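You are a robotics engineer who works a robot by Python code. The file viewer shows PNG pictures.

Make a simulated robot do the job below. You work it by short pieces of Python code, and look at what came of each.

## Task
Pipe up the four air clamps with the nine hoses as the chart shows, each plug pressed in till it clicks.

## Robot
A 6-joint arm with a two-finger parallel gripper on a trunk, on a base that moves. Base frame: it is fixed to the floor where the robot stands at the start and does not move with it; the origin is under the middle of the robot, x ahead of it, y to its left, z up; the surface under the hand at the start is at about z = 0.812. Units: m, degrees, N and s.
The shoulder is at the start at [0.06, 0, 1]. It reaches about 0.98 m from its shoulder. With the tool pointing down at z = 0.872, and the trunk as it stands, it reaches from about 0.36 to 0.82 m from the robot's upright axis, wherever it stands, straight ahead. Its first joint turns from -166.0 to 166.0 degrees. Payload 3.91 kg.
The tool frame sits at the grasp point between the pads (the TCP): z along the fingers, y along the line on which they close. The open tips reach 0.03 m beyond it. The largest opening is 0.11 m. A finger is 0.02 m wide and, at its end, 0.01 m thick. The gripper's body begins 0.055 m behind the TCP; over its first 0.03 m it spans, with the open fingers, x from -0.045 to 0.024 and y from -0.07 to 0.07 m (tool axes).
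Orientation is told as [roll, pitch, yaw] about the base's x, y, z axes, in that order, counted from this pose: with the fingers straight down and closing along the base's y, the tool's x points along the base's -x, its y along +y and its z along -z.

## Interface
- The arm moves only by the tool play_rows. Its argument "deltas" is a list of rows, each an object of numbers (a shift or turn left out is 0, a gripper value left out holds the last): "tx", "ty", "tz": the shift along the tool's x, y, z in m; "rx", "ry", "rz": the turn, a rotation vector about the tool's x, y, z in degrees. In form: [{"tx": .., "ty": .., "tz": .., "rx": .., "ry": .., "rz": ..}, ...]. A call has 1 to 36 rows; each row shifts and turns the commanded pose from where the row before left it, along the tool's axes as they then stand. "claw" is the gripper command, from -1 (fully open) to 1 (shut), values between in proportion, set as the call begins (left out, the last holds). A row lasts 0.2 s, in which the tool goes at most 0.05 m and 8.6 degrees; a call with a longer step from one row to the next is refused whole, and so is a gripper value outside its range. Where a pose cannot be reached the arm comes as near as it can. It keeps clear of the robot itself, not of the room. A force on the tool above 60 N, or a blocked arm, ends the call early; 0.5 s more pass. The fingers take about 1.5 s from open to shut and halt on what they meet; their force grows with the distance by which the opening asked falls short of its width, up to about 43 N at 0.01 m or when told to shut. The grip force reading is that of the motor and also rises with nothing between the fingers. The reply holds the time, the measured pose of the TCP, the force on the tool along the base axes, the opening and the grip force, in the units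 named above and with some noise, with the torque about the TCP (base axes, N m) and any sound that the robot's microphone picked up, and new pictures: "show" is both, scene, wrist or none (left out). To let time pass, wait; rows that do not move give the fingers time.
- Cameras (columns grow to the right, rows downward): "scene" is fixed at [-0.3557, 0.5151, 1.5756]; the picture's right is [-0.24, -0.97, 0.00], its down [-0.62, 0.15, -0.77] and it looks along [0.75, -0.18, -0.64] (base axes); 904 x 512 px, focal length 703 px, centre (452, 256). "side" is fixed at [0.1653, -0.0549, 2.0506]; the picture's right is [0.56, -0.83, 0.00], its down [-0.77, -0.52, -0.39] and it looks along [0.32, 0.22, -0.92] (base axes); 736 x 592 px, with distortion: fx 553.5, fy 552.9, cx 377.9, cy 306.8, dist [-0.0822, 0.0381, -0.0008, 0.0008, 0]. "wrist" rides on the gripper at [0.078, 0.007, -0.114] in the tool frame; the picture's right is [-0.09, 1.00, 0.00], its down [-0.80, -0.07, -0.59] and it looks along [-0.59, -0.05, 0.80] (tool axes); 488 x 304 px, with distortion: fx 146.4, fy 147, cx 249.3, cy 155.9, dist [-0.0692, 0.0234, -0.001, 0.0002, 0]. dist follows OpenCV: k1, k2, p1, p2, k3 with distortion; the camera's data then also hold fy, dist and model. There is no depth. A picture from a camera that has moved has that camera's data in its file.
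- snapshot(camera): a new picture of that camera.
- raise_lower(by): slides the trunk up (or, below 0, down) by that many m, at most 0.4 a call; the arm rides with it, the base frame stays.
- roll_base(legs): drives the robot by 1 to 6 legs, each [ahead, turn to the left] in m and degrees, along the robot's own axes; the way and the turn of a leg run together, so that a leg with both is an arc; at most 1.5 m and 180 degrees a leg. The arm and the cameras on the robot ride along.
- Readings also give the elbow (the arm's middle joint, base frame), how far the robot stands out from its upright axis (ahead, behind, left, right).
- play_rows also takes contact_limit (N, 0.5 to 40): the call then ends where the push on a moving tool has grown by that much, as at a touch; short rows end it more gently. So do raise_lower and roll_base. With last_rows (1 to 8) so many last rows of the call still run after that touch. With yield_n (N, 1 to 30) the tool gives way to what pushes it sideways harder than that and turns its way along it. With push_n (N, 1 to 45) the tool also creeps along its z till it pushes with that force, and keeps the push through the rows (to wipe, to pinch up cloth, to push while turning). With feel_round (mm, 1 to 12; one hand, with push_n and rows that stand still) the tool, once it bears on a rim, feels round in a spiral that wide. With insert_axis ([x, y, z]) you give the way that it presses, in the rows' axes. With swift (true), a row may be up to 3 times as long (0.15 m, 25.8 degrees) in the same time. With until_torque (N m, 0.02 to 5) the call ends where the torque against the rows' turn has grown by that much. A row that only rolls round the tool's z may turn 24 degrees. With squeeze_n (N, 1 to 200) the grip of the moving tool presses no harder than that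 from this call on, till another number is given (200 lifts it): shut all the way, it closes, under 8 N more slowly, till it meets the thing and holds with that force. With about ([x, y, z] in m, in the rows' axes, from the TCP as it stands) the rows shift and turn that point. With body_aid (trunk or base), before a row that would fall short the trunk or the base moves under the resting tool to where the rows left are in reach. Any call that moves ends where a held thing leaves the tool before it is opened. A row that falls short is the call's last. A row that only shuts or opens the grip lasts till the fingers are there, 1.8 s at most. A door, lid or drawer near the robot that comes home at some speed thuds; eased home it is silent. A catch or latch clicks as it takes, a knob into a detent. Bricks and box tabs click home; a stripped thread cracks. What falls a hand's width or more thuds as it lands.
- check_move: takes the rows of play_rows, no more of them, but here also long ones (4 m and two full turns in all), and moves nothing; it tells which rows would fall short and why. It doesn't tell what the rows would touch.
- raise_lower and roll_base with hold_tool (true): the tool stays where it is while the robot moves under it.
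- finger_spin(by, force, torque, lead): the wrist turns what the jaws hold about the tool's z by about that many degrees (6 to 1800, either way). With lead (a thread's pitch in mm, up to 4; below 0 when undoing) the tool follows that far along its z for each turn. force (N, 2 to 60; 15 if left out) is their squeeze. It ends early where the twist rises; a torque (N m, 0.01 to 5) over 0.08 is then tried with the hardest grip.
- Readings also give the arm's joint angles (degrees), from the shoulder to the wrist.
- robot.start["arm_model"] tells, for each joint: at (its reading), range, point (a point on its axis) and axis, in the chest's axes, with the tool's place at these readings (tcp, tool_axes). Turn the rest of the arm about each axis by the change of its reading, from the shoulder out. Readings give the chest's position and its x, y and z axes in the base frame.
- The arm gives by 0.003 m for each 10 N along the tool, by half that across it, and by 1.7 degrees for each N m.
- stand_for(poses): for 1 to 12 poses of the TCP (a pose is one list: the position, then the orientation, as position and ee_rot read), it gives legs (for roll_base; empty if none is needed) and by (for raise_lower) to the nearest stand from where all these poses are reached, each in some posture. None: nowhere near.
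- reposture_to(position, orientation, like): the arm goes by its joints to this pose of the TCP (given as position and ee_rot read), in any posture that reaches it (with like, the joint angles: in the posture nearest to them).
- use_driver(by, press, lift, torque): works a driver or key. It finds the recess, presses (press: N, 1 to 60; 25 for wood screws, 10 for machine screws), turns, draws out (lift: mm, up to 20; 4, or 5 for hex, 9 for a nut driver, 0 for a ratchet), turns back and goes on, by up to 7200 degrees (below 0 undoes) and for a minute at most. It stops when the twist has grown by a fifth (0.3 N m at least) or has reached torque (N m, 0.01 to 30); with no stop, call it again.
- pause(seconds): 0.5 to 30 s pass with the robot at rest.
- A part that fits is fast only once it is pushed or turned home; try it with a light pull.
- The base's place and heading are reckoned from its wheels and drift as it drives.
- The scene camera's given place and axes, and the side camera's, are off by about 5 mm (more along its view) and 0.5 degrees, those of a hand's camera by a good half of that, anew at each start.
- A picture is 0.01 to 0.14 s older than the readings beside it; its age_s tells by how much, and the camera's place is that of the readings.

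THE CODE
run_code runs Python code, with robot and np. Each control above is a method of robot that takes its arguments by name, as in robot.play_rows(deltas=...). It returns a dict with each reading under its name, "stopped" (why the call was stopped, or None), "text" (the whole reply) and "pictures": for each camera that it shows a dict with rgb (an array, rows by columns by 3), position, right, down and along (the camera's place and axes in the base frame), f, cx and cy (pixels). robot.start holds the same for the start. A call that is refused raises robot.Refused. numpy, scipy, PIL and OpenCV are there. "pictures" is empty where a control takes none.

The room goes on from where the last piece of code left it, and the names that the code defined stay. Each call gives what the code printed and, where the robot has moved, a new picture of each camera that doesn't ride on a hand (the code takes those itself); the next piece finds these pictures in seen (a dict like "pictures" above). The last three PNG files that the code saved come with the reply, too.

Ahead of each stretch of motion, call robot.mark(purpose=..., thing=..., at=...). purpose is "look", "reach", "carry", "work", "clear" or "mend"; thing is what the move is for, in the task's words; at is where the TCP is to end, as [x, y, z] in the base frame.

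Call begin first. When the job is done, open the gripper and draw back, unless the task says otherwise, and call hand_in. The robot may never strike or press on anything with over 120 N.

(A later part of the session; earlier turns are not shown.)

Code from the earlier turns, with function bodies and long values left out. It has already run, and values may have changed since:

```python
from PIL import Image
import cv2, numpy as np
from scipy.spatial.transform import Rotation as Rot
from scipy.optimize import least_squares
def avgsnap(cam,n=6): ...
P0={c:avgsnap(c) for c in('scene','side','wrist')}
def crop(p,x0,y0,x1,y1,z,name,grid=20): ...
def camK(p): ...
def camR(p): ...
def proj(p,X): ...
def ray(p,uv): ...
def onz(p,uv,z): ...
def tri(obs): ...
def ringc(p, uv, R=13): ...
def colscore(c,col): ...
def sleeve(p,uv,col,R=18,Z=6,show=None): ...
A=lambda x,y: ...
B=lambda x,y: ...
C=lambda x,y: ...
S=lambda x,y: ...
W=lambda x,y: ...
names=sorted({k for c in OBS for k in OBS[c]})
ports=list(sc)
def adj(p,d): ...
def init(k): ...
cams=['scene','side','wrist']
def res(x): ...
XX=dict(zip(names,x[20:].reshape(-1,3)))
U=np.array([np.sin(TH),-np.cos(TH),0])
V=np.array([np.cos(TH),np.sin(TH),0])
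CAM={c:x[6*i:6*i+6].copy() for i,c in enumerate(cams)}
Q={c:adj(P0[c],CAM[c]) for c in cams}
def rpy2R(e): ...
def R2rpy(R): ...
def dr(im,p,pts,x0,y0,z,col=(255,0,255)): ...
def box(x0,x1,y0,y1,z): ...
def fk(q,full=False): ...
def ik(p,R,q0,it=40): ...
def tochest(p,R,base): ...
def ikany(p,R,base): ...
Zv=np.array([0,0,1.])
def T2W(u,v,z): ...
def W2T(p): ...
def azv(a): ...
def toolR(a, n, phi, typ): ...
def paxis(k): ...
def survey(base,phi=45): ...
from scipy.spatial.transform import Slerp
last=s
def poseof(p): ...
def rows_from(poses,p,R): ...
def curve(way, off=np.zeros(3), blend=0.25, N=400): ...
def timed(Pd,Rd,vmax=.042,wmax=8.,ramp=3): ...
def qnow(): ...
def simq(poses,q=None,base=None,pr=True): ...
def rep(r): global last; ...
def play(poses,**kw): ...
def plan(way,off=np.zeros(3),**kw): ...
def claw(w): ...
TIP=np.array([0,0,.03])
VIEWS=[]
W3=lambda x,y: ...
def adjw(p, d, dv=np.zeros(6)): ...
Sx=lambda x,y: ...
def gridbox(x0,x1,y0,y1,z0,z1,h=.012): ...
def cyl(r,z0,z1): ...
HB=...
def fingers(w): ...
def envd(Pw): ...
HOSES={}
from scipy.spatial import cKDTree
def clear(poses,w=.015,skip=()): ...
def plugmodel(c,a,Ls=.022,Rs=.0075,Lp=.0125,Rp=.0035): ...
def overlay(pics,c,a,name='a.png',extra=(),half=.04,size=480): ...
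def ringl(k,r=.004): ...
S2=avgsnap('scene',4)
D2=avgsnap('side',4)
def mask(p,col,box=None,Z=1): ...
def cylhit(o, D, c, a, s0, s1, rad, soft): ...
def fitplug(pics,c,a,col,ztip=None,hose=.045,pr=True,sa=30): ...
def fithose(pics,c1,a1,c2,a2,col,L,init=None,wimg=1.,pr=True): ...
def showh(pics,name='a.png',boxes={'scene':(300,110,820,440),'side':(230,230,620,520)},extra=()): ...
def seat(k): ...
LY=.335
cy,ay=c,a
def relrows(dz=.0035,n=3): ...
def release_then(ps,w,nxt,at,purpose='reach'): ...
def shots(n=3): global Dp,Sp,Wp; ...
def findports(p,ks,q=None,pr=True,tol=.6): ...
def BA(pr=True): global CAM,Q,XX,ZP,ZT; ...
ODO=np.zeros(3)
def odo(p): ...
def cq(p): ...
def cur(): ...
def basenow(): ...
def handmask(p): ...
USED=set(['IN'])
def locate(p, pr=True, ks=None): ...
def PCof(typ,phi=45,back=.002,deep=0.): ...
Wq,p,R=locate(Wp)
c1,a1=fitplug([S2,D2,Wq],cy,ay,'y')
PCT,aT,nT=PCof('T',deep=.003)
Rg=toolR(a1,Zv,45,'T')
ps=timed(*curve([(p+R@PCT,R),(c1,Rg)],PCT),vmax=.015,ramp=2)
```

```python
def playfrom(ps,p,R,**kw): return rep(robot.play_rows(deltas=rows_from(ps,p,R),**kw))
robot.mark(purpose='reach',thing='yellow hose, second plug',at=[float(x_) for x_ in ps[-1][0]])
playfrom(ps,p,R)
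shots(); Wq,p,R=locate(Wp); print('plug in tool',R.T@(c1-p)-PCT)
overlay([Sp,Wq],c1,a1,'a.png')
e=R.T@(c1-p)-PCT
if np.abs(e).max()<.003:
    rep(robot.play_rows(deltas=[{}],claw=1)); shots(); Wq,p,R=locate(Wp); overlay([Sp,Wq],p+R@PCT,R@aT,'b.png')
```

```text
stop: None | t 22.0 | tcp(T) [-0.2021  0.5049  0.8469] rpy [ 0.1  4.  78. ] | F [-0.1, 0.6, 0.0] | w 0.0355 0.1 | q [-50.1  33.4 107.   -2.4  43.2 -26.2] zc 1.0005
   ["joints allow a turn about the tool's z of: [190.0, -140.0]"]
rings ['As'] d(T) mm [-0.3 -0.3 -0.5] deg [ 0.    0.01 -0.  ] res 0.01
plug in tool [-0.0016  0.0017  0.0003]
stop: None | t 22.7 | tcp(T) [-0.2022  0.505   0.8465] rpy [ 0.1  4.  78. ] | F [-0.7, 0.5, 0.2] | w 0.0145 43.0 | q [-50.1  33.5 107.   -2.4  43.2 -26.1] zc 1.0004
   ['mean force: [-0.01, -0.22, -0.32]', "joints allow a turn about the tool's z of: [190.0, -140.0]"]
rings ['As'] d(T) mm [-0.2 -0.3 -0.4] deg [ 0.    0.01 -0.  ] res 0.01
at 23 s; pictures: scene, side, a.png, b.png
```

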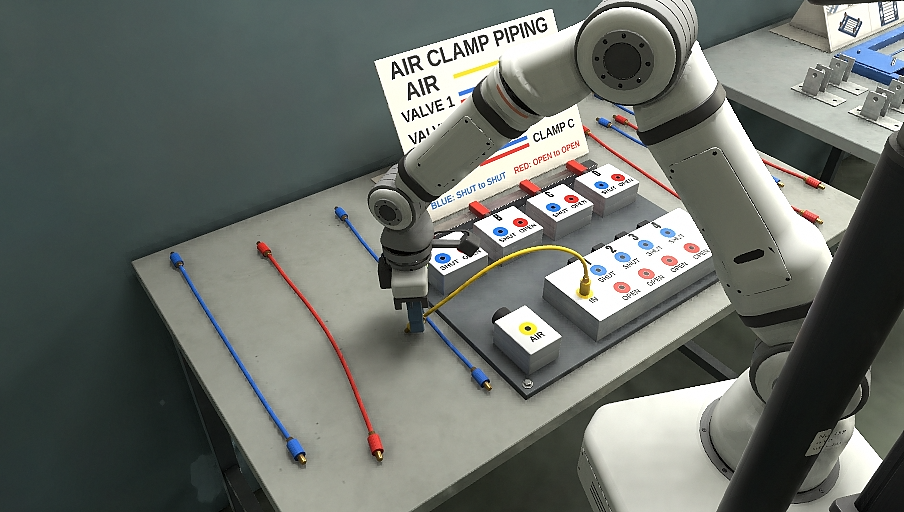

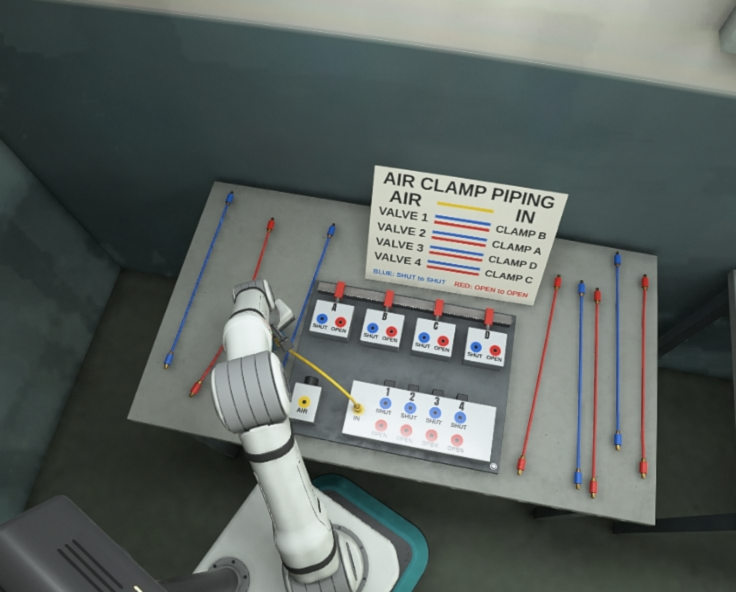

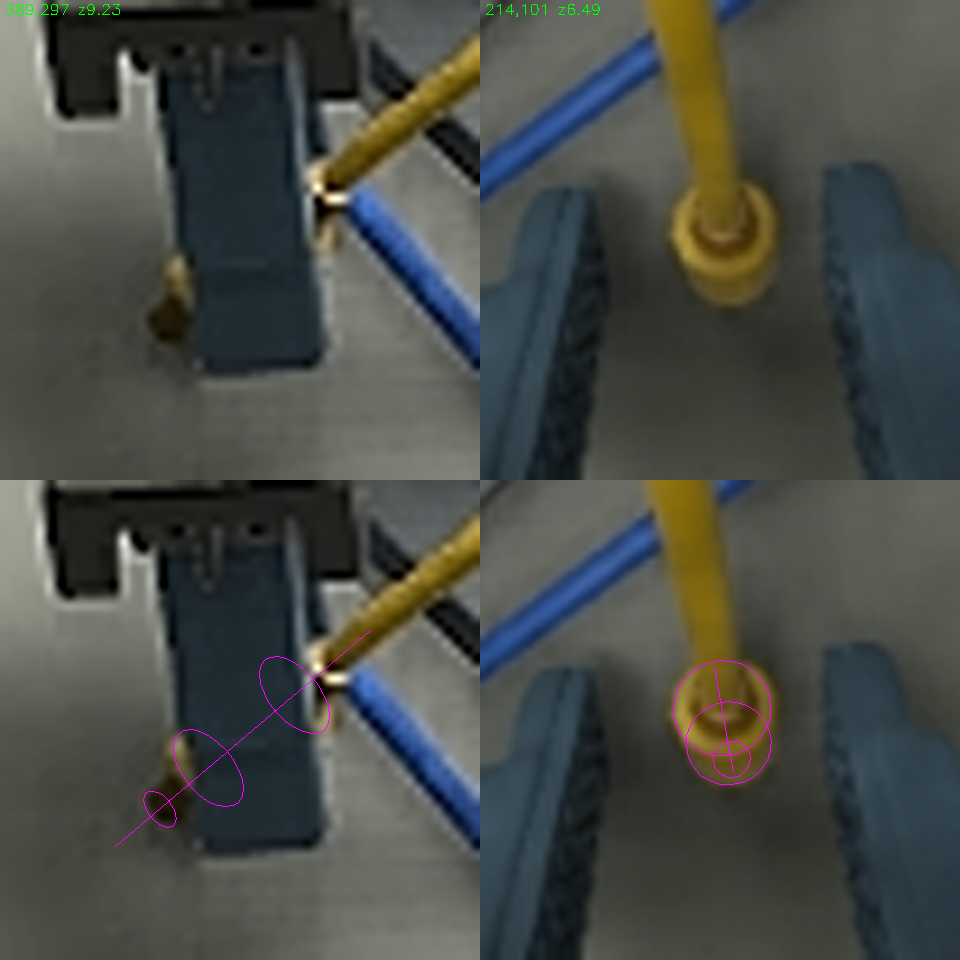

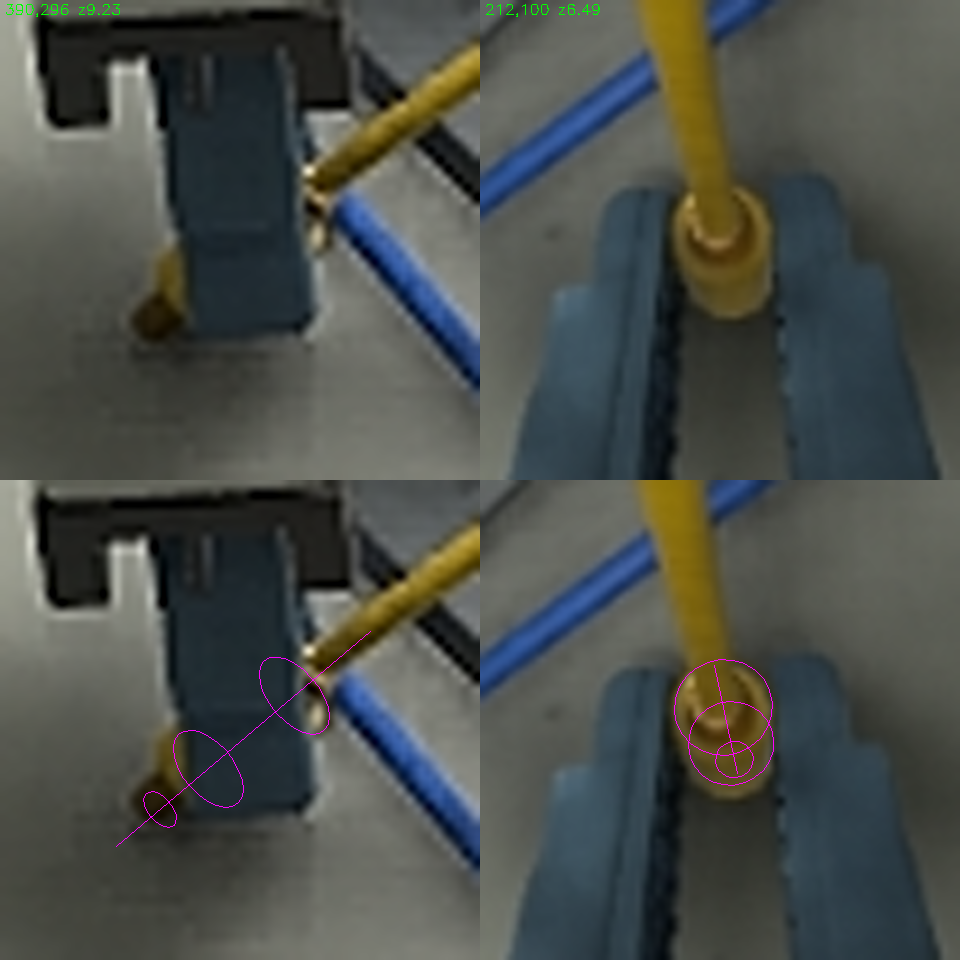

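```python
PCh=PCT+np.array([-.0016,0,.0003]); ah=aT.copy()
p,R=cur(); c0=p+R@PCh
Ri=toolR(-Zv,azv(195),45,'T'); SL=Slerp([0,1],Rot.from_matrix([R,Ri]))
ps=plan([(c0+.07*Zv-.01*V,SL(.2).as_matrix()),(seat('AIR')+.06*Zv-.015*U+.01*V,SL(.9).as_matrix()),(seat('AIR')+.024*Zv,Ri)],PCh)
simq(ps); clear(ps,skip='y'); t=robot.check_move(deltas=rows_from(ps,*cur()))['text']; print(t)
robot.mark(purpose='carry',thing='yellow hose to AIR',at=[float(x_) for x_ in seat('AIR')-Ri@PCh])
play(ps); shots(); Wq,p,R=locate(Wp)
overlay([Sp,Dp,Wq],p+R@PCh,R@ah,extra=[ringl('AIR'),ringl('AIR',.013)]); crop(Wp,0,0,488,304,3,'b.png')
print(W2T(p+R@PCh-seat('AIR')))
```

```text
n 11 q end [-69.  21. 130. -43.  64. -28.] min [-69.  18. 104. -43.  45. -31.] max [-51.  33. 130.  -4.  67. -26.] step [3. 2. 4. 5. 7. 2.] margin 17 err 0.0
clear {'body': (0.0625, 'A', 0), 'cam': (0.1076, 'AIR', 0), 'wrist': (0.1268, 'A', 0), 'fing': (0.0247, 'table', 0)} hoses {}
every row is in reach
stop: None | t 25.3 | tcp(T) [-0.1184  0.3676  0.9144] rpy [  0.   44.7 128.1] | F [0.1, -0.2, -0.2] | w 0.0145 42.4 | q [-68.3  20.5 129.5 -42.5  64.1 -28.8] zc 1.0005
   ["joints allow a turn about the tool's z of: [200.0, -140.0]"]
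rings ['As', 'Ao', 'Bs', 'Bo', '1s', '1o'] d(T) mm [ 1.4  0.8 -0.2] deg [-0.01 -0.01  0.01] res 0.37
[-0.001   0.0018  0.0253]
at 25 s; pictures: scene, side, a.png, b.png
```

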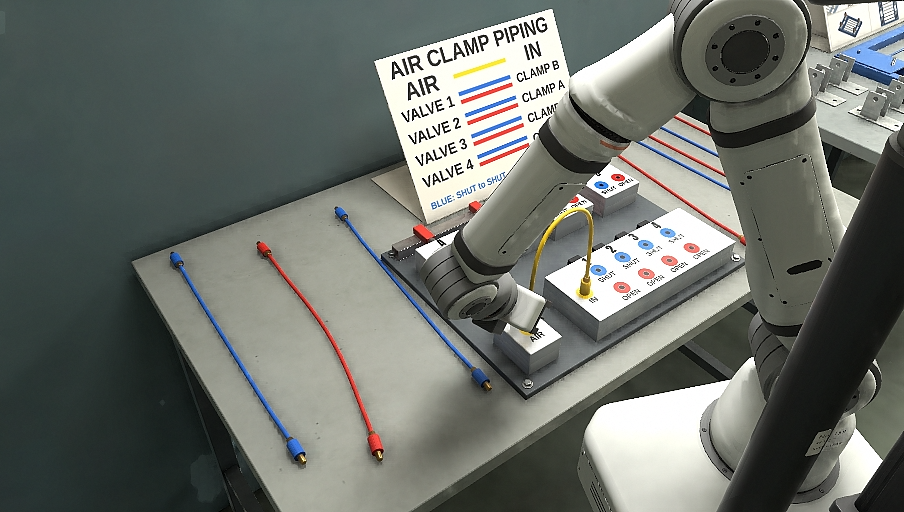

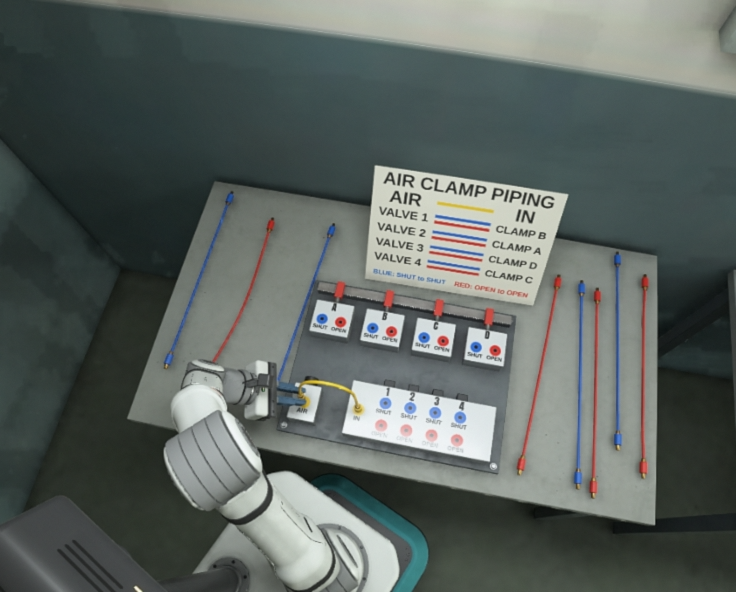

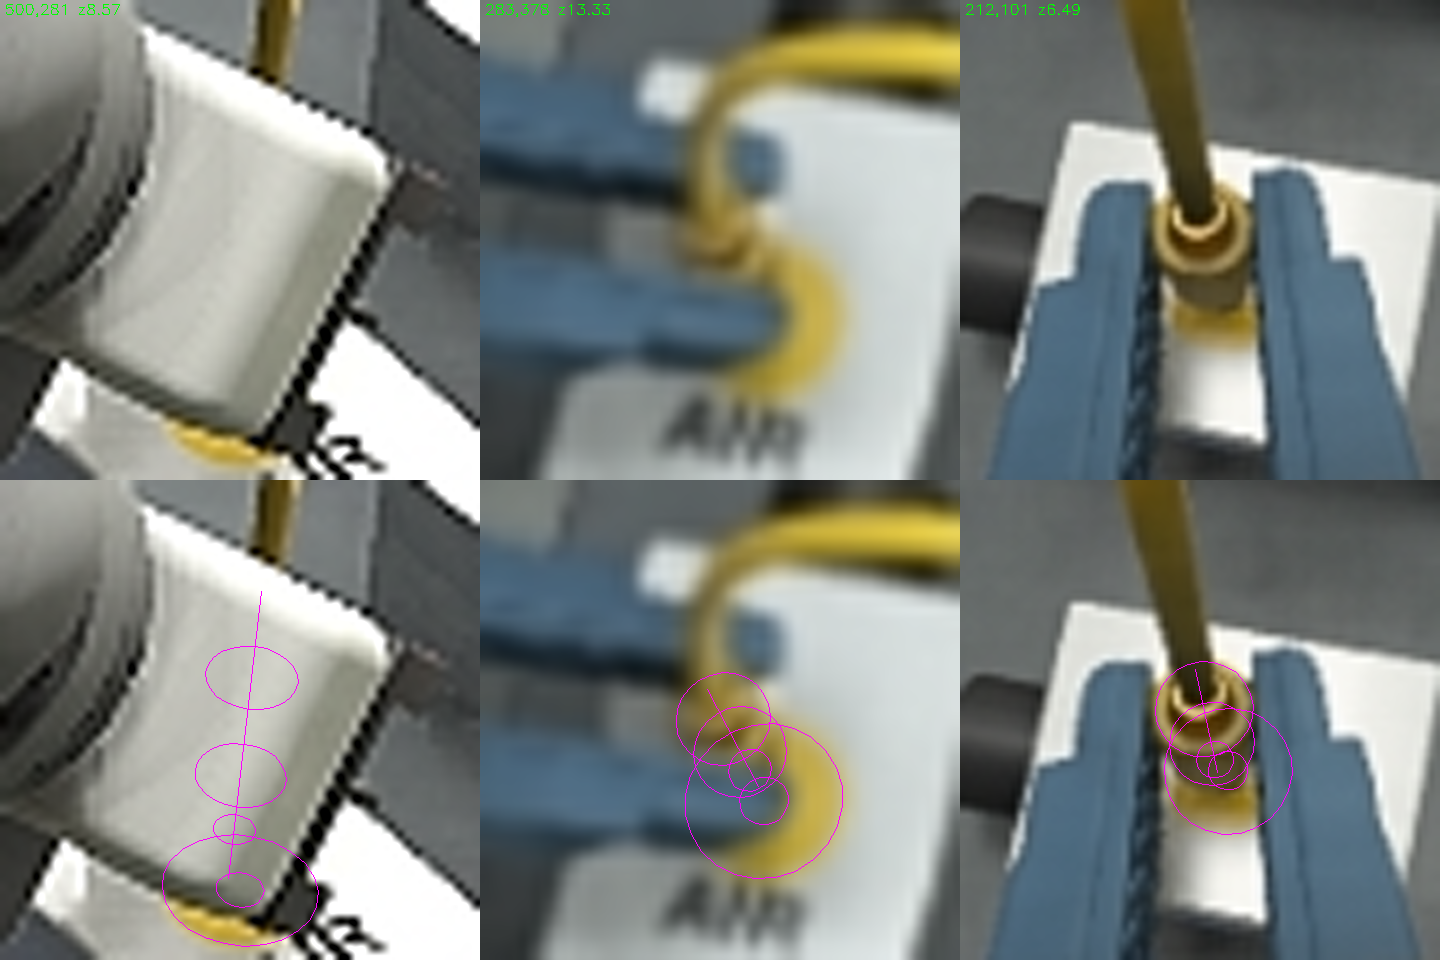

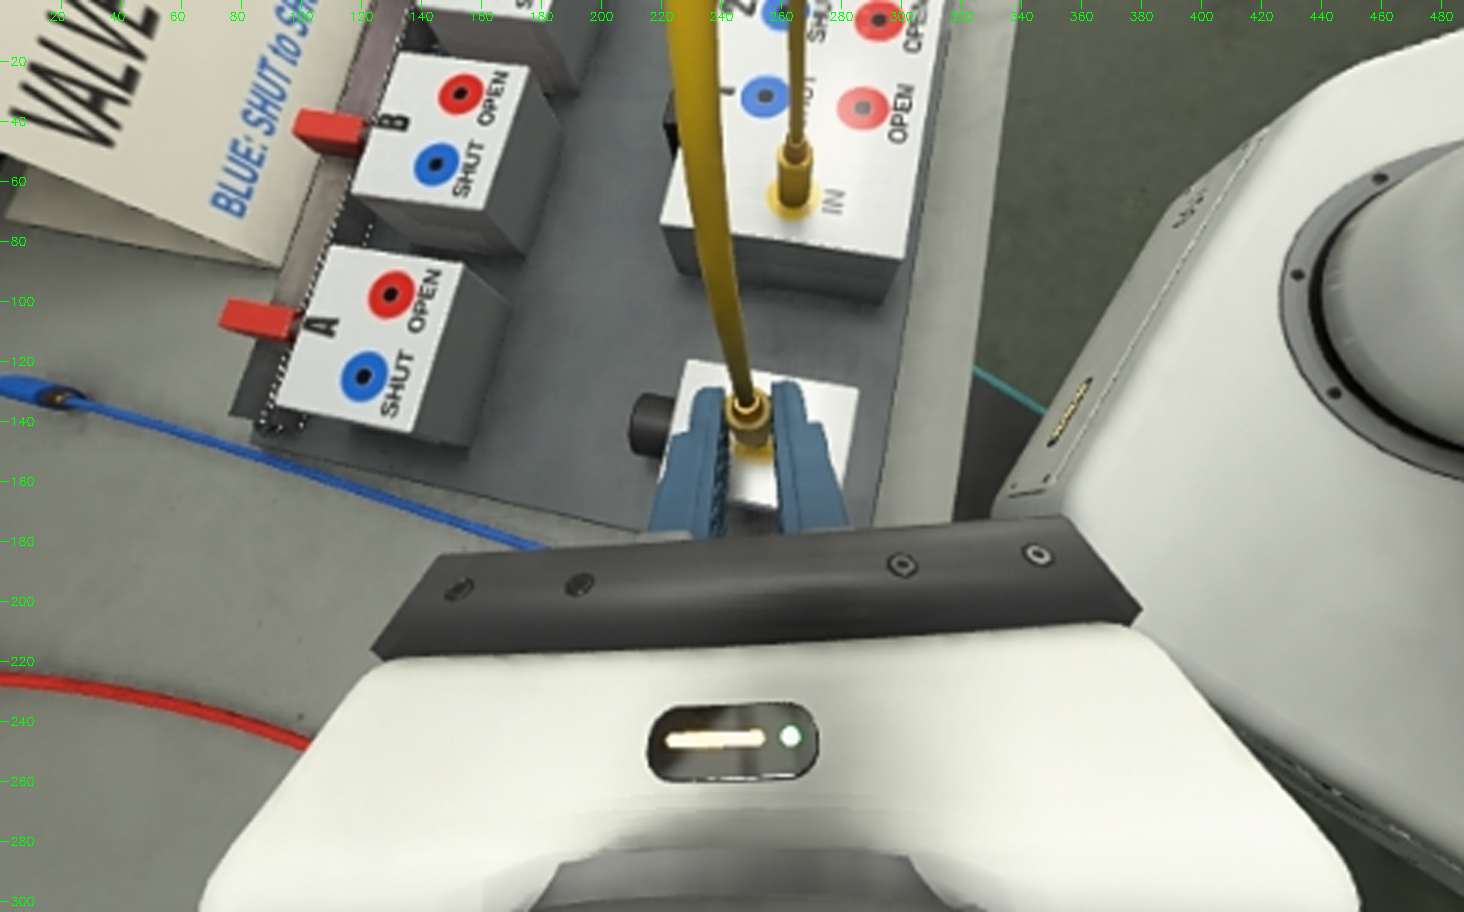

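```python
def press(port,p,R,PCh,ah,thing,lat=np.zeros(3),over=.006,lim=22,Rt=None):
    c=p+R@PCh; d=seat(port)-c+lat; h=-d[2]; d[2]=0
    robot.mark(purpose='work',thing=thing,at=[float(x_) for x_ in p+d-h*Zv])
    hs=list(np.arange(.0045,h+over-.001,.0045))+[h+over]
    Rt=R if Rt is None else Rt; SL=Slerp([0,1],Rot.from_matrix([R,Rt])); ps=[]
    for i,x_ in enumerate(hs):
        f=min(1,(i+1)/2); Rf=SL(f).as_matrix(); ps.append((c+d*f-x_*Zv-Rf@PCh,Rf))
    z0=(cur()[0]+cur()[1]@PCh)[2]
    r=playfrom(ps,p,R,contact_limit=lim); p1,R1=cur(); left=h-(z0-(p1+R1@PCh)[2])
    print('still to go mm',round(left*1e3,1),'torque',r['torque'])
    return 'snap' in r['text'] or 'click' in r['text'],left
def pull(thing):
    p,R=cur(); F=last['contact_force'][2]; h=(F+9)/2900.
    robot.mark(purpose='work',thing='light pull on '+thing,at=[float(x_) for x_ in p])
    r=playfrom([(p+Zv*x_,R) for x_ in(h*.5,h,h,h)],p,R); print('rose mm',round((cur()[0][2]-p[2])*1e3,1)); return r
ok,left=press('AIR',p,R,PCh,ah,'press yellow plug into AIR',lat=.0007*U)
if ok: pull('yellow plug in AIR')
shots(); Wq,p,R=locate(Wp)
overlay([Sp,Dp,Wq],seat('AIR'),-Zv,extra=[ringl('AIR',.013)]); print(W2T(p+R@PCh-seat('AIR')))
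```

```text
stop: stopped in row 7: the force on the tool changed by as much as was asked; the commanded pose now lies on the row's line, as far along as the tool got | t 27.6 | tcp(T) [-0.1163  0.3658  0.8906] rpy [ -0.4  45.7 127.9] | F [0.4, 1.2, 0.5] | w 0.0145 42.5 | q [-68.8  24.  130.4 -44.5  61.8 -24.9] zc 1.0002
   ["joints allow a turn about the tool's z of: [190.0, -140.0]", 'heard: snap', "stopped in row 7: the force on the tool changed by as much as was asked; the commanded pose now lies on the row's line, as far along as the tool got"]
still to go mm 1.8 torque [-0.04, -0.06, 0.04]
stop: None | t 28.4 | tcp(T) [-0.1156  0.3668  0.8905] rpy [ -0.6  44.5 127.9] | F [0.5, 4.0, -9.1] | w 0.0145 43.0 | q [-68.3  23.2 130.8 -44.3  60.7 -25.4] zc 1.0003
   ['mean force: [0.39, 3.39, -7.99]', "joints allow a turn about the tool's z of: [190.0, -140.0]"]
rose mm -0.1
rings ['As', 'Ao', 'Bs', 'Bo', '1s', '1o'] d(T) mm [ 1.  -0.3 -0.9] deg [-0.02  0.    0.  ] res 0.27
[0.0012 0.0001 0.0006]
at 28 s; pictures: scene, side, a.png
```

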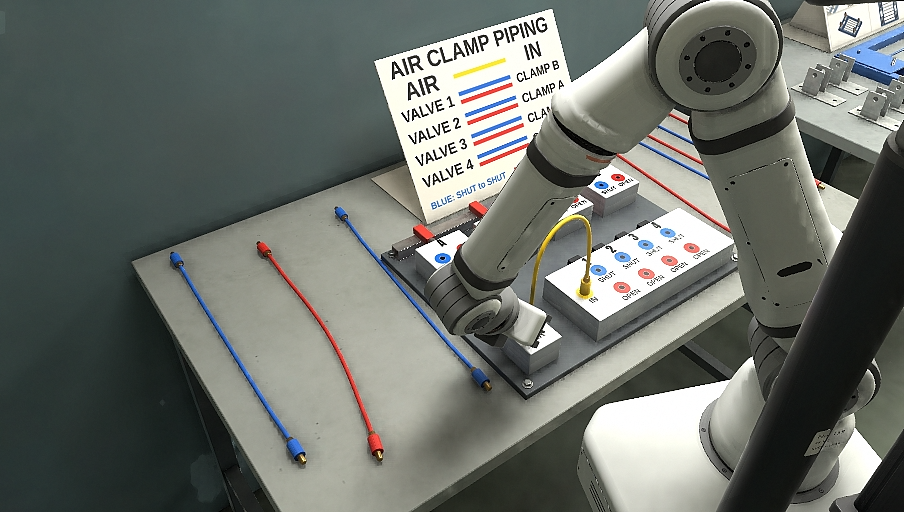

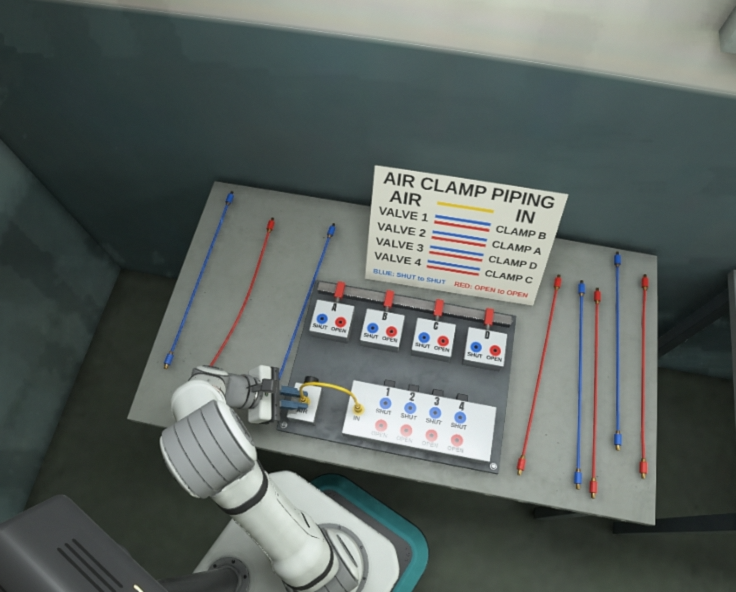

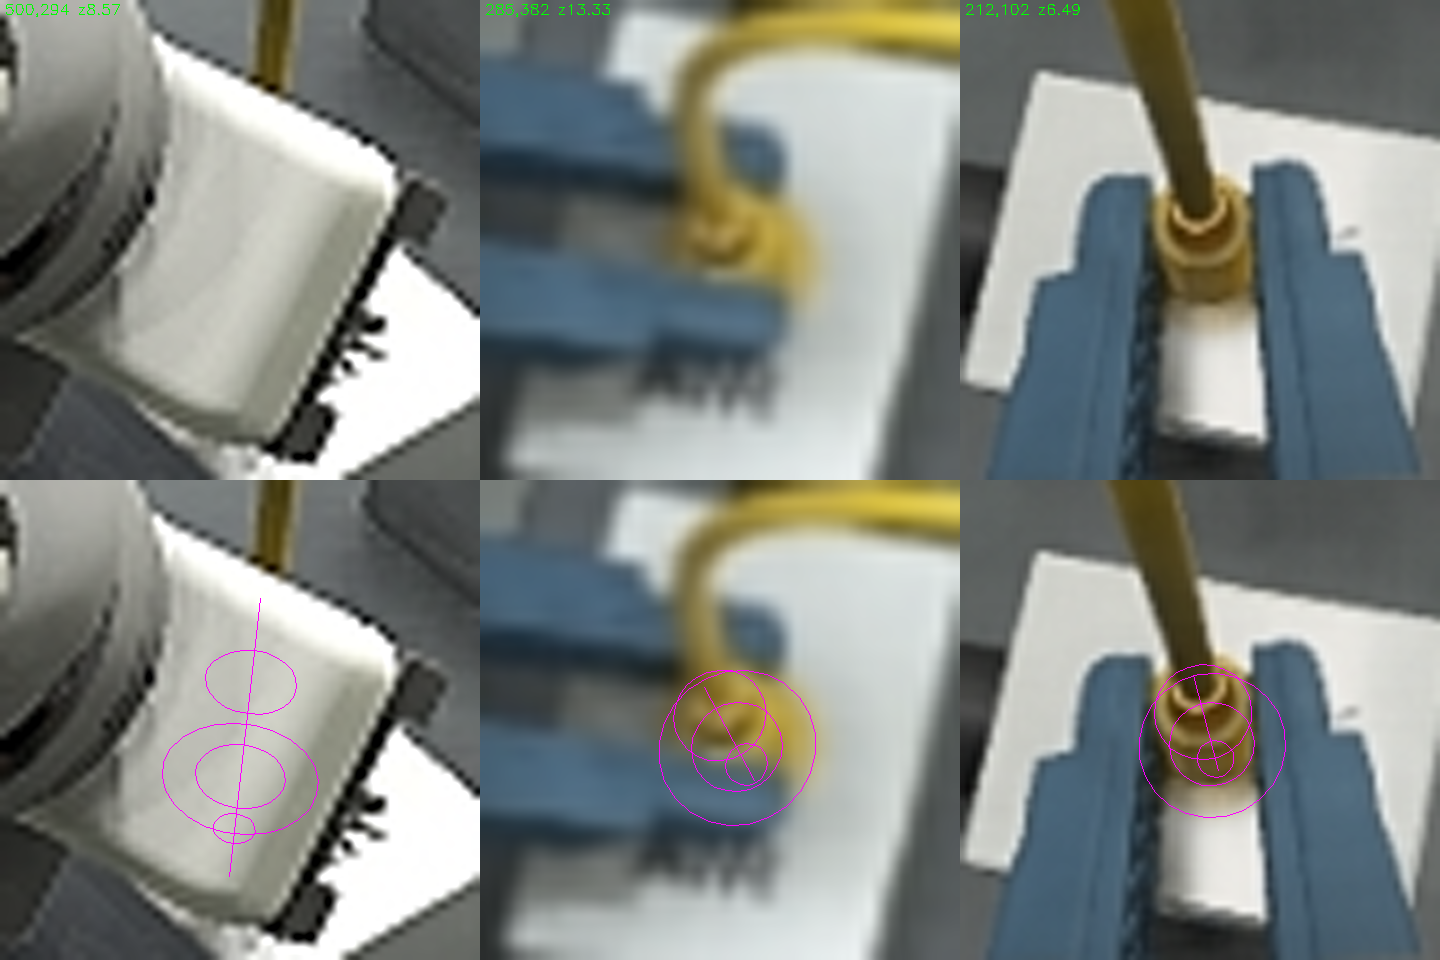

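```python
USED|={'AIR'}
HOSES['y']=fithose([Sp,Dp],seat('IN'),-Zv,seat('AIR'),-Zv,'y',LY); print(np.array([W2T(x_) for x_ in HOSES['y'][::6]]))
def showh(pics,name='a.png',boxes={'scene':(250,110,830,480),'side':(150,200,660,520)},extra=()):
    ims=[]
    for p in pics:
        b=boxes['scene' if p['f']>700 else 'side']; z=1300/(b[2]-b[0]); im=cv2.resize(p['rgb'][b[1]:b[3],b[0]:b[2]],(1300,int(z*(b[3]-b[1]))),interpolation=cv2.INTER_CUBIC)
        for P in list(HOSES.values())+list(extra): dr(im,cq(p),P,b[0],b[1],z,(0,255,0))
        ims.append(im)
    Image.fromarray(np.vstack(ims)).save(name)
BOX={'table':(-.501,.691,.263,.928,.77,.8008),'board':(-.157,.343,.304,.684,.8,.813),'AIR':(-.129,-.07,.331,.44,.8,.857),'valve':(-.005,.315,.321,.46,.8,.857),'rail':(-.144,.33,.62,.68,.8,.852)}
for i,nm in enumerate('ABCD'): BOX[nm]=(-.129+.12*i,-.040+.12*i,.535,.616,.8,.857)
HB['body']=np.vstack([gridbox(-.024,.024,-.058,.058,-.105,-.055,.008),gridbox(-.045,-.024,-.017,.017,-.105,-.06,.008)])
def armpts(q,base):
    _,_,ps,_=fk(q,True); Rb=Rot.from_euler('z',base[2],degrees=True).as_matrix(); ps=ps@Rb.T+[base[0],base[1],base[3]]
    return np.linspace(ps[1],ps[2],25),np.linspace(ps[2],ps[4],25)
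def clear(poses,w=.015,skip=(),qs=None,base=None,lim=.025):
    parts=dict(HB,fing=fingers(w)); res={}; hs={}
    trees={k:cKDTree(v) for k,v in HOSES.items() if k not in skip}
    for i,(p,R) in enumerate(poses):
        L=[(k,p+pts@R.T,0.) for k,pts in parts.items()]
        if qs is not None:
            ua,fa=armpts(qs[i],base or basenow()); L+=[('upper',ua,.065),('fore',fa,.05)]
        for k,Pw,rad in L:
            d,nm=envd(Pw); d-=rad
            if k not in res or d<res[k][0]: res[k]=(round(d,4),nm,i)
            for h,tr in trees.items():
                d=tr.query(Pw)[0].min()-rad-.003
                if d<lim and((h,k) not in hs or d<hs[h,k][0]): hs[h,k]=(round(d,3),i)
    print('clear',{k:(float(v[0]),)+v[1:] for k,v in res.items() if v[0]<.04},'hoses',{k:(float(v[0]),)+v[1:] for k,v in hs.items()})
def vet(ps,w=.015,skip=(),q=None,chk=True):
    qs=simq(ps,q); clear(ps,w,skip,qs)
    if chk and q is None: print(robot.check_move(deltas=rows_from(ps,*cur()))['text'])
    return qs
def sl(R1,R2,f): return Slerp([0,1],Rot.from_matrix([R1,R2]))(f).as_matrix()
c,a=fitplug([Sp,Dp],XX['b1n'],paxis('b1n'),'b',ztip=.8008)
a[2]=0; a/=np.linalg.norm(a); c[2]=.8083
PCU,aU,nU=PCof('U',45,.002,0); Rg=toolR(a,Zv,45,'U'); p,R=cur(); c0=p+R@PCU
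ps=plan([(c0+azv(195)*.04+.035*Zv,R),(T2W(-.3,.39,.92),sl(R,Rg,.55)),(c+.035*Zv-.01*a,Rg)],PCU); qq=vet(ps,.036)
for az in (0,15):
    Ri=toolR(-Zv,azv(az),45,'U')
    ps2=timed(*curve([(c,Rg),(c+.07*Zv+.02*U,sl(Rg,Ri,.08)),(T2W(-.2,.475,.93),sl(Rg,Ri,.45)),(T2W(.02,.485,.93),sl(Rg,Ri,.8)),(seat('2s')+.06*Zv+.01*V,Ri),(seat('2s'),Ri)],PCU)); vet(ps2,q=qq[-1])
```

```text
apex [-0.0425  0.3738  1.0253] len 0.334
[[ 0.0207  0.3782  0.8873]
 [ 0.0179  0.3768  0.9211]
 [ 0.0142  0.379   0.9547]
 [ 0.0072  0.381   0.9877]
 [-0.0111  0.3762  1.0155]
 [-0.0425  0.3738  1.0253]
 [-0.0723  0.3764  1.012 ]
 [-0.0883  0.3787  0.9822]
 [-0.0938  0.3734  0.9492]
 [-0.0974  0.3705  0.9156]]
plug [-0.4498  0.4169  0.8081] az -90.7 down -1.0 lowest 0.8008 cost 5.0
n 17 q end [-64.  62.  57.  28.  97.  36.] min [-73.  22.  57. -43.  62. -27.] max [-64.  62. 130.  28. 102.  36.] step [2. 4. 7. 6. 6. 6.] margin 13 err 0.0
clear {'fing': (0.0112, 'AIR', 0)} hoses {('y', 'fing'): (0.015, 0)}
every row is in reach
n 20 q end [  15.   29.  121.   37.   67. -155.] min [ -65.   18.   61.   18.   57. -155.] max [ 15.  62. 121.  37.  93.  34.] step [ 7.  6.  8.  4.  5. 15.] margin 17 err 0.0
clear {'cam': (0.0367, 'valve', 19), 'fing': (0.0022, 'valve', 19)} hoses {}
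n 21 q end [  12.   31.  116.   29.   72. -158.] min [ -65.   21.   61.   19.   64. -158.] max [ 12.  62. 116.  30.  93.  33.] step [ 6.  6.  7.  2.  4. 13.] margin 14 err 0.0
clear {'cam': (0.0367, 'valve', 20), 'fing': (0.0022, 'valve', 20)} hoses {}
at 28 s; pictures: scene, side
```

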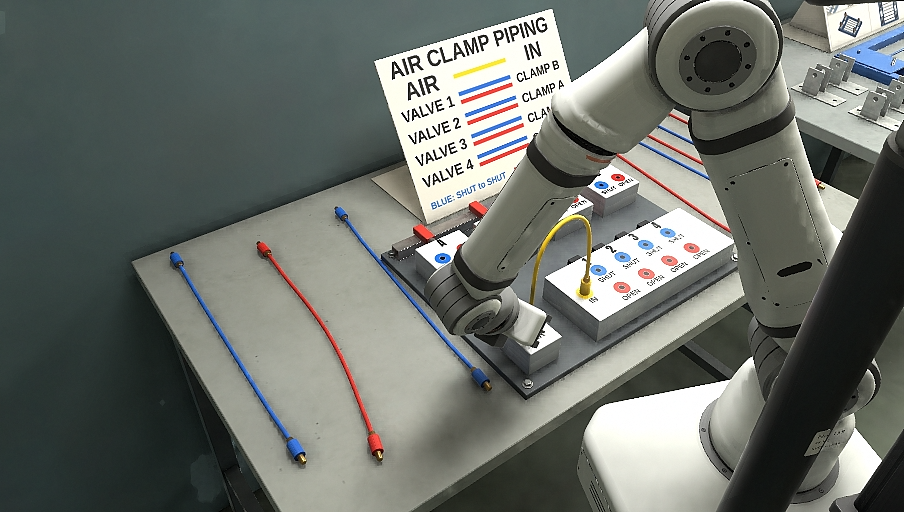

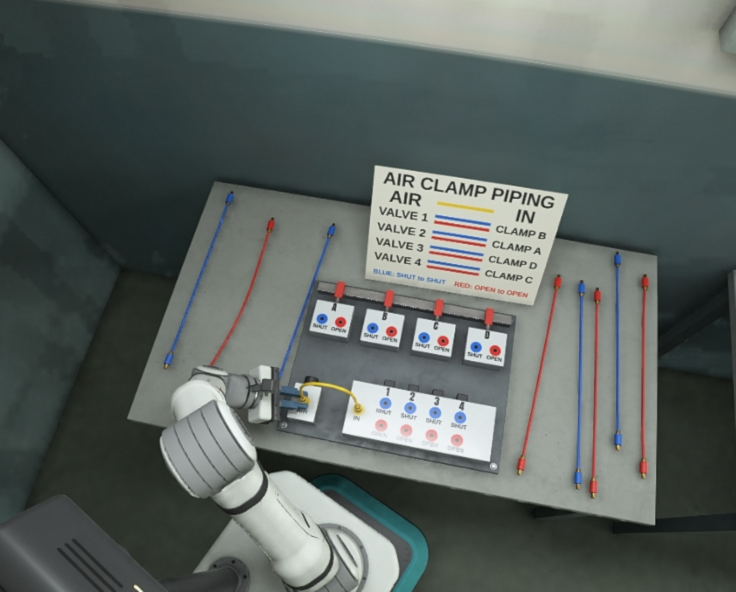

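```python
r=release_then(ps,.036,'blue hose for valve 2, first plug',c-Rg@PCU)
shots(); Wq,p,R=locate(Wp)
c1,a1=fitplug([Wq],c,a,'b',ztip=.8008,sa=2); overlay([Sp,Dp,Wq],c1,a1); crop(Wp,0,0,488,304,3,'b.png')
```

```text
stop: None | t 32.9 | tcp(T) [-0.4472  0.4468  0.8584] rpy [-1.2 45.2 21.2] | F [-0.3, 0.3, 0.0] | w 0.0354 0.0 | q [-64.   62.9  56.   28.3  97.2  36.7] zc 1.0004
   ["joints allow a turn about the tool's z of: [130.0, -200.0]"]
no rings
plug [-0.4487  0.4163  0.8082] az -90.7 down -0.4 lowest 0.8008 cost 2.5
at 33 s; pictures: scene, side, a.png, b.png
```

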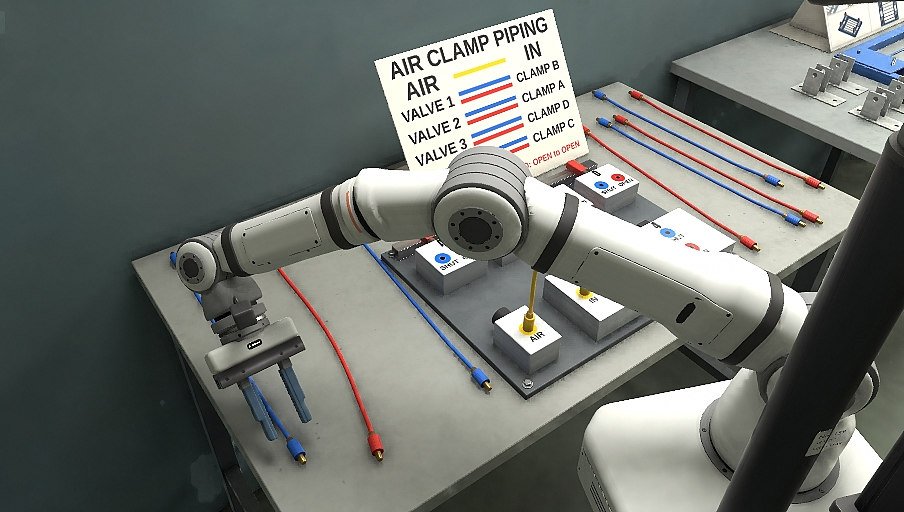

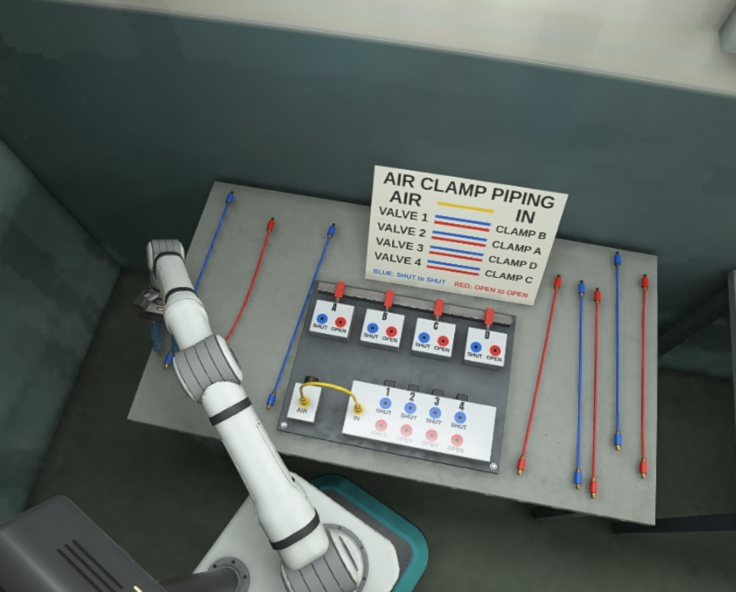

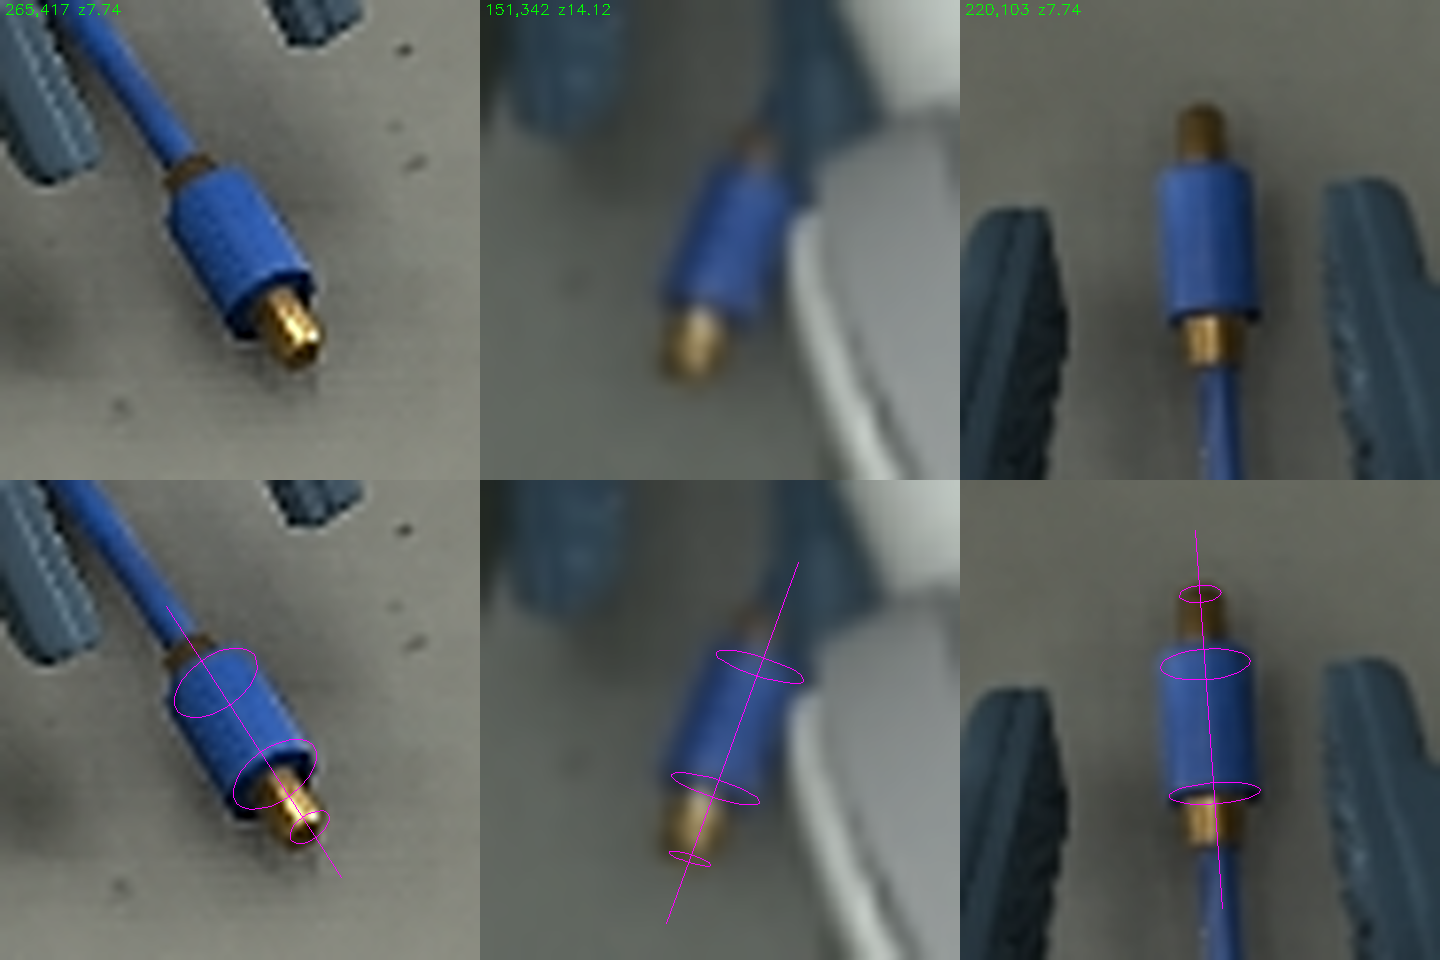

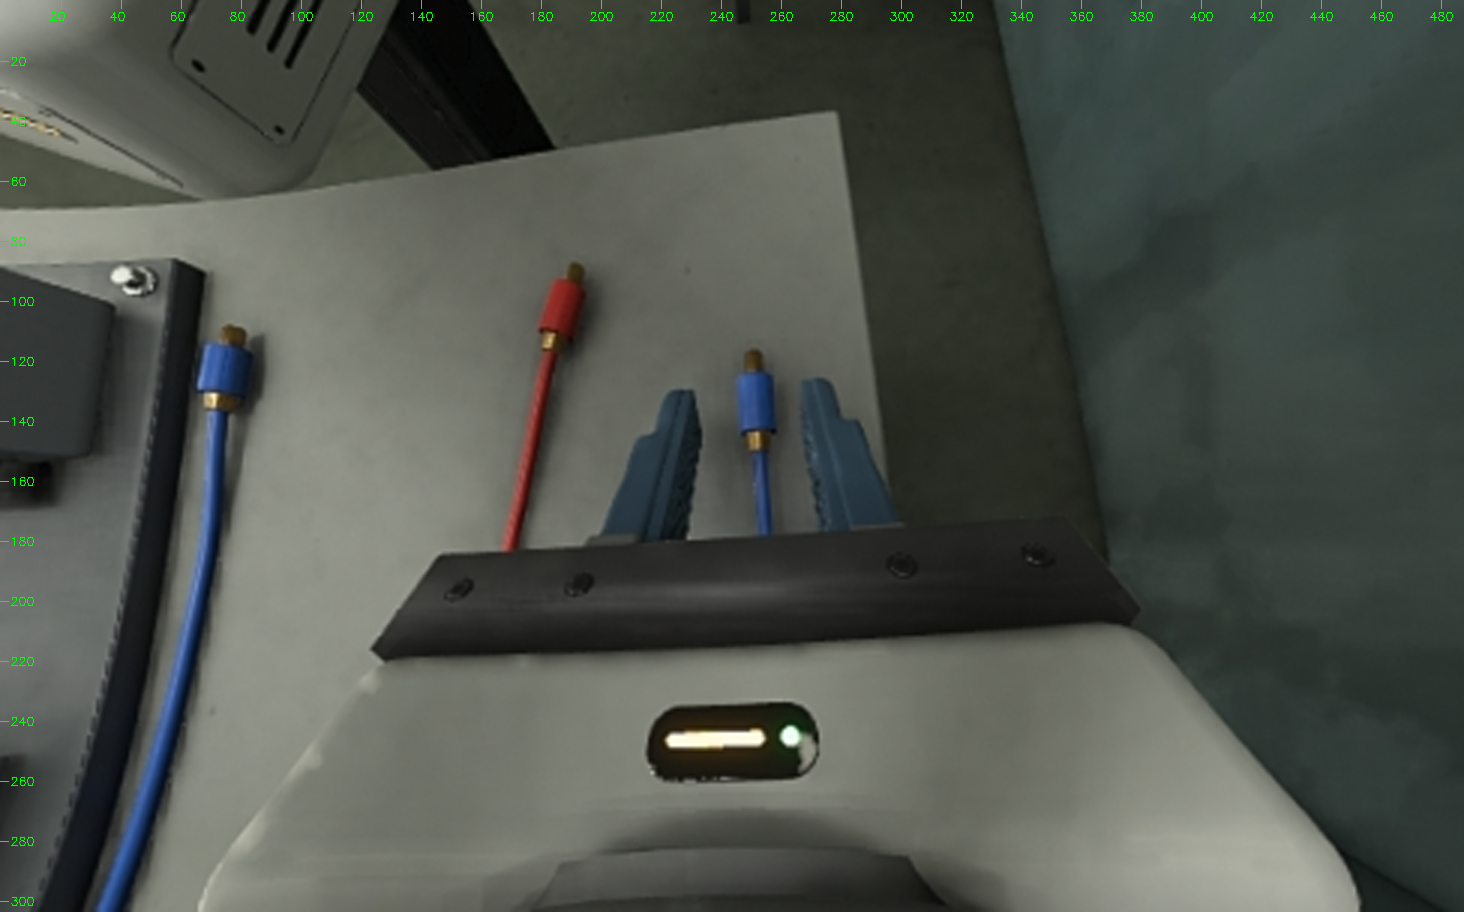

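```python
RC=cur()[1].copy()   # estimate of the commanded orientation
def rows_rel(ps,p,R):
    Rc=RC.copy(); rows=[]
    for p1,R1 in ps:
        dR=R1@R.T; t=Rc.T@(p1-p); r=Rc.T@Rot.from_matrix(dR).as_rotvec(degrees=True)
        rows.append(dict(zip(['tx','ty','tz','rx','ry','rz'],[float(round(a,6)) for a in np.r_[t,r]]))); Rc=dR@Rc; p,R=p1,R1
    return rows,Rc
def playfrom(ps,p,R,**kw):
    global RC
    rows,Rc=rows_rel(ps,p,R); r=rep(robot.play_rows(deltas=rows,**kw)); Rm=cur()[1]
    e=np.degrees(Rot.from_matrix(Rc.T@Rm).magnitude())
    RC=Rm if e>2.5 else (sl(Rc,Rm,.3) if np.linalg.norm(r['contact_force'])<2 else Rc)
    return r
def play(ps,**kw): return playfrom(ps,*cur(),**kw)
def grab_flat(c,a,typ,phi,thing,back=.002):
    global PCh,ah,Wq
    Wq,p,R=locate(Wp,False); a=a*[1,1,0]; a/=np.linalg.norm(a); PC_,at,nt=PCof(typ,phi,back,0); Rg=toolR(a,Zv,phi,typ)
    g=c.copy(); g[2]=.8003+.01*np.cos(np.radians(phi))
    ps=timed(*curve([(p+R@PC_,R),(g+.008*Zv,Rg)],PC_),vmax=.006,ramp=1)
    ps+=[(g+h*Zv-Rg@PC_,Rg) for h in(.004,.001,-.001,-.003)]
    robot.mark(purpose='reach',thing=thing,at=[float(x_) for x_ in g-Rg@PC_])
    r=playfrom(ps,p,R,contact_limit=2.5); p,R=cur(); print('tip z',(p+R@TIP)[2])
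    shots(2); Wq=cq(Wp); Wq['fixed']=True
    zt=(p+R@TIP)[2]-.01*np.cos(np.radians(phi)) if r['stopped'] else .8005
    c1,a1=fitplug([Wq],c,a,Wp.get('col',COL),ztip=zt,sa=2); ct=R.T@(c1-p); e=ct-PC_
    print('plug off: along',round(e@at*1e3,1),'out',round(e@nt*1e3,1),'side',round(e[1]*1e3,1))
    overlay([Sp,Wq],c1,a1,'a.png')
    if abs(e@at)<.0022 and abs(e[1])<.004:
        rep(robot.play_rows(deltas=[{}],claw=1)); PCh=ct*[1,0,1]; ah=R.T@a; ah[1]=0; ah/=np.linalg.norm(ah)
        shots(2); p,R=cur(); overlay([Sp,Wp],p+R@PCh,R@ah,'b.png'); return True
COL='b'
grab_flat(c1,a1,'U',45,'blue hose for valve 2, first plug')
```

```text
stop: stopped in row 9: the force on the tool changed by as much as was asked; the commanded pose now lies on the row's line, as far along as the tool got | t 35.4 | tcp(T) [-0.4511  0.4342  0.8287] rpy [ 0.5 45.2 22.3] | F [-0.7, -0.9, 0.6] | w 0.0354 0.1 | q [-64.7  63.6  59.5  29.   92.8  34.4] zc 1.0004
   ["joints allow a turn about the tool's z of: [130.0, -200.0]", "stopped in row 9: the force on the tool changed by as much as was asked; the commanded pose now lies on the row's line, as far along as the tool got"]
tip z 0.8075078739268224
plug [-0.4504  0.4158  0.808 ] az -90.5 down -0.0 lowest 0.8005 cost 3.6
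plug off: along -0.9 out 0.5 side -1.1
stop: None | t 36.4 | tcp(T) [-0.4509  0.4344  0.8287] rpy [ 0.5 45.2 22.4] | F [0.3, 0.3, 1.2] | w 0.0144 42.8 | q [-64.6  63.7  59.5  29.   92.8  34.4] zc 1.0005
   ['mean force: [0.19, -0.3, 0.83]', "joints allow a turn about the tool's z of: [130.0, -200.0]"]
at 36 s; pictures: scene, side, a.png, b.png
```

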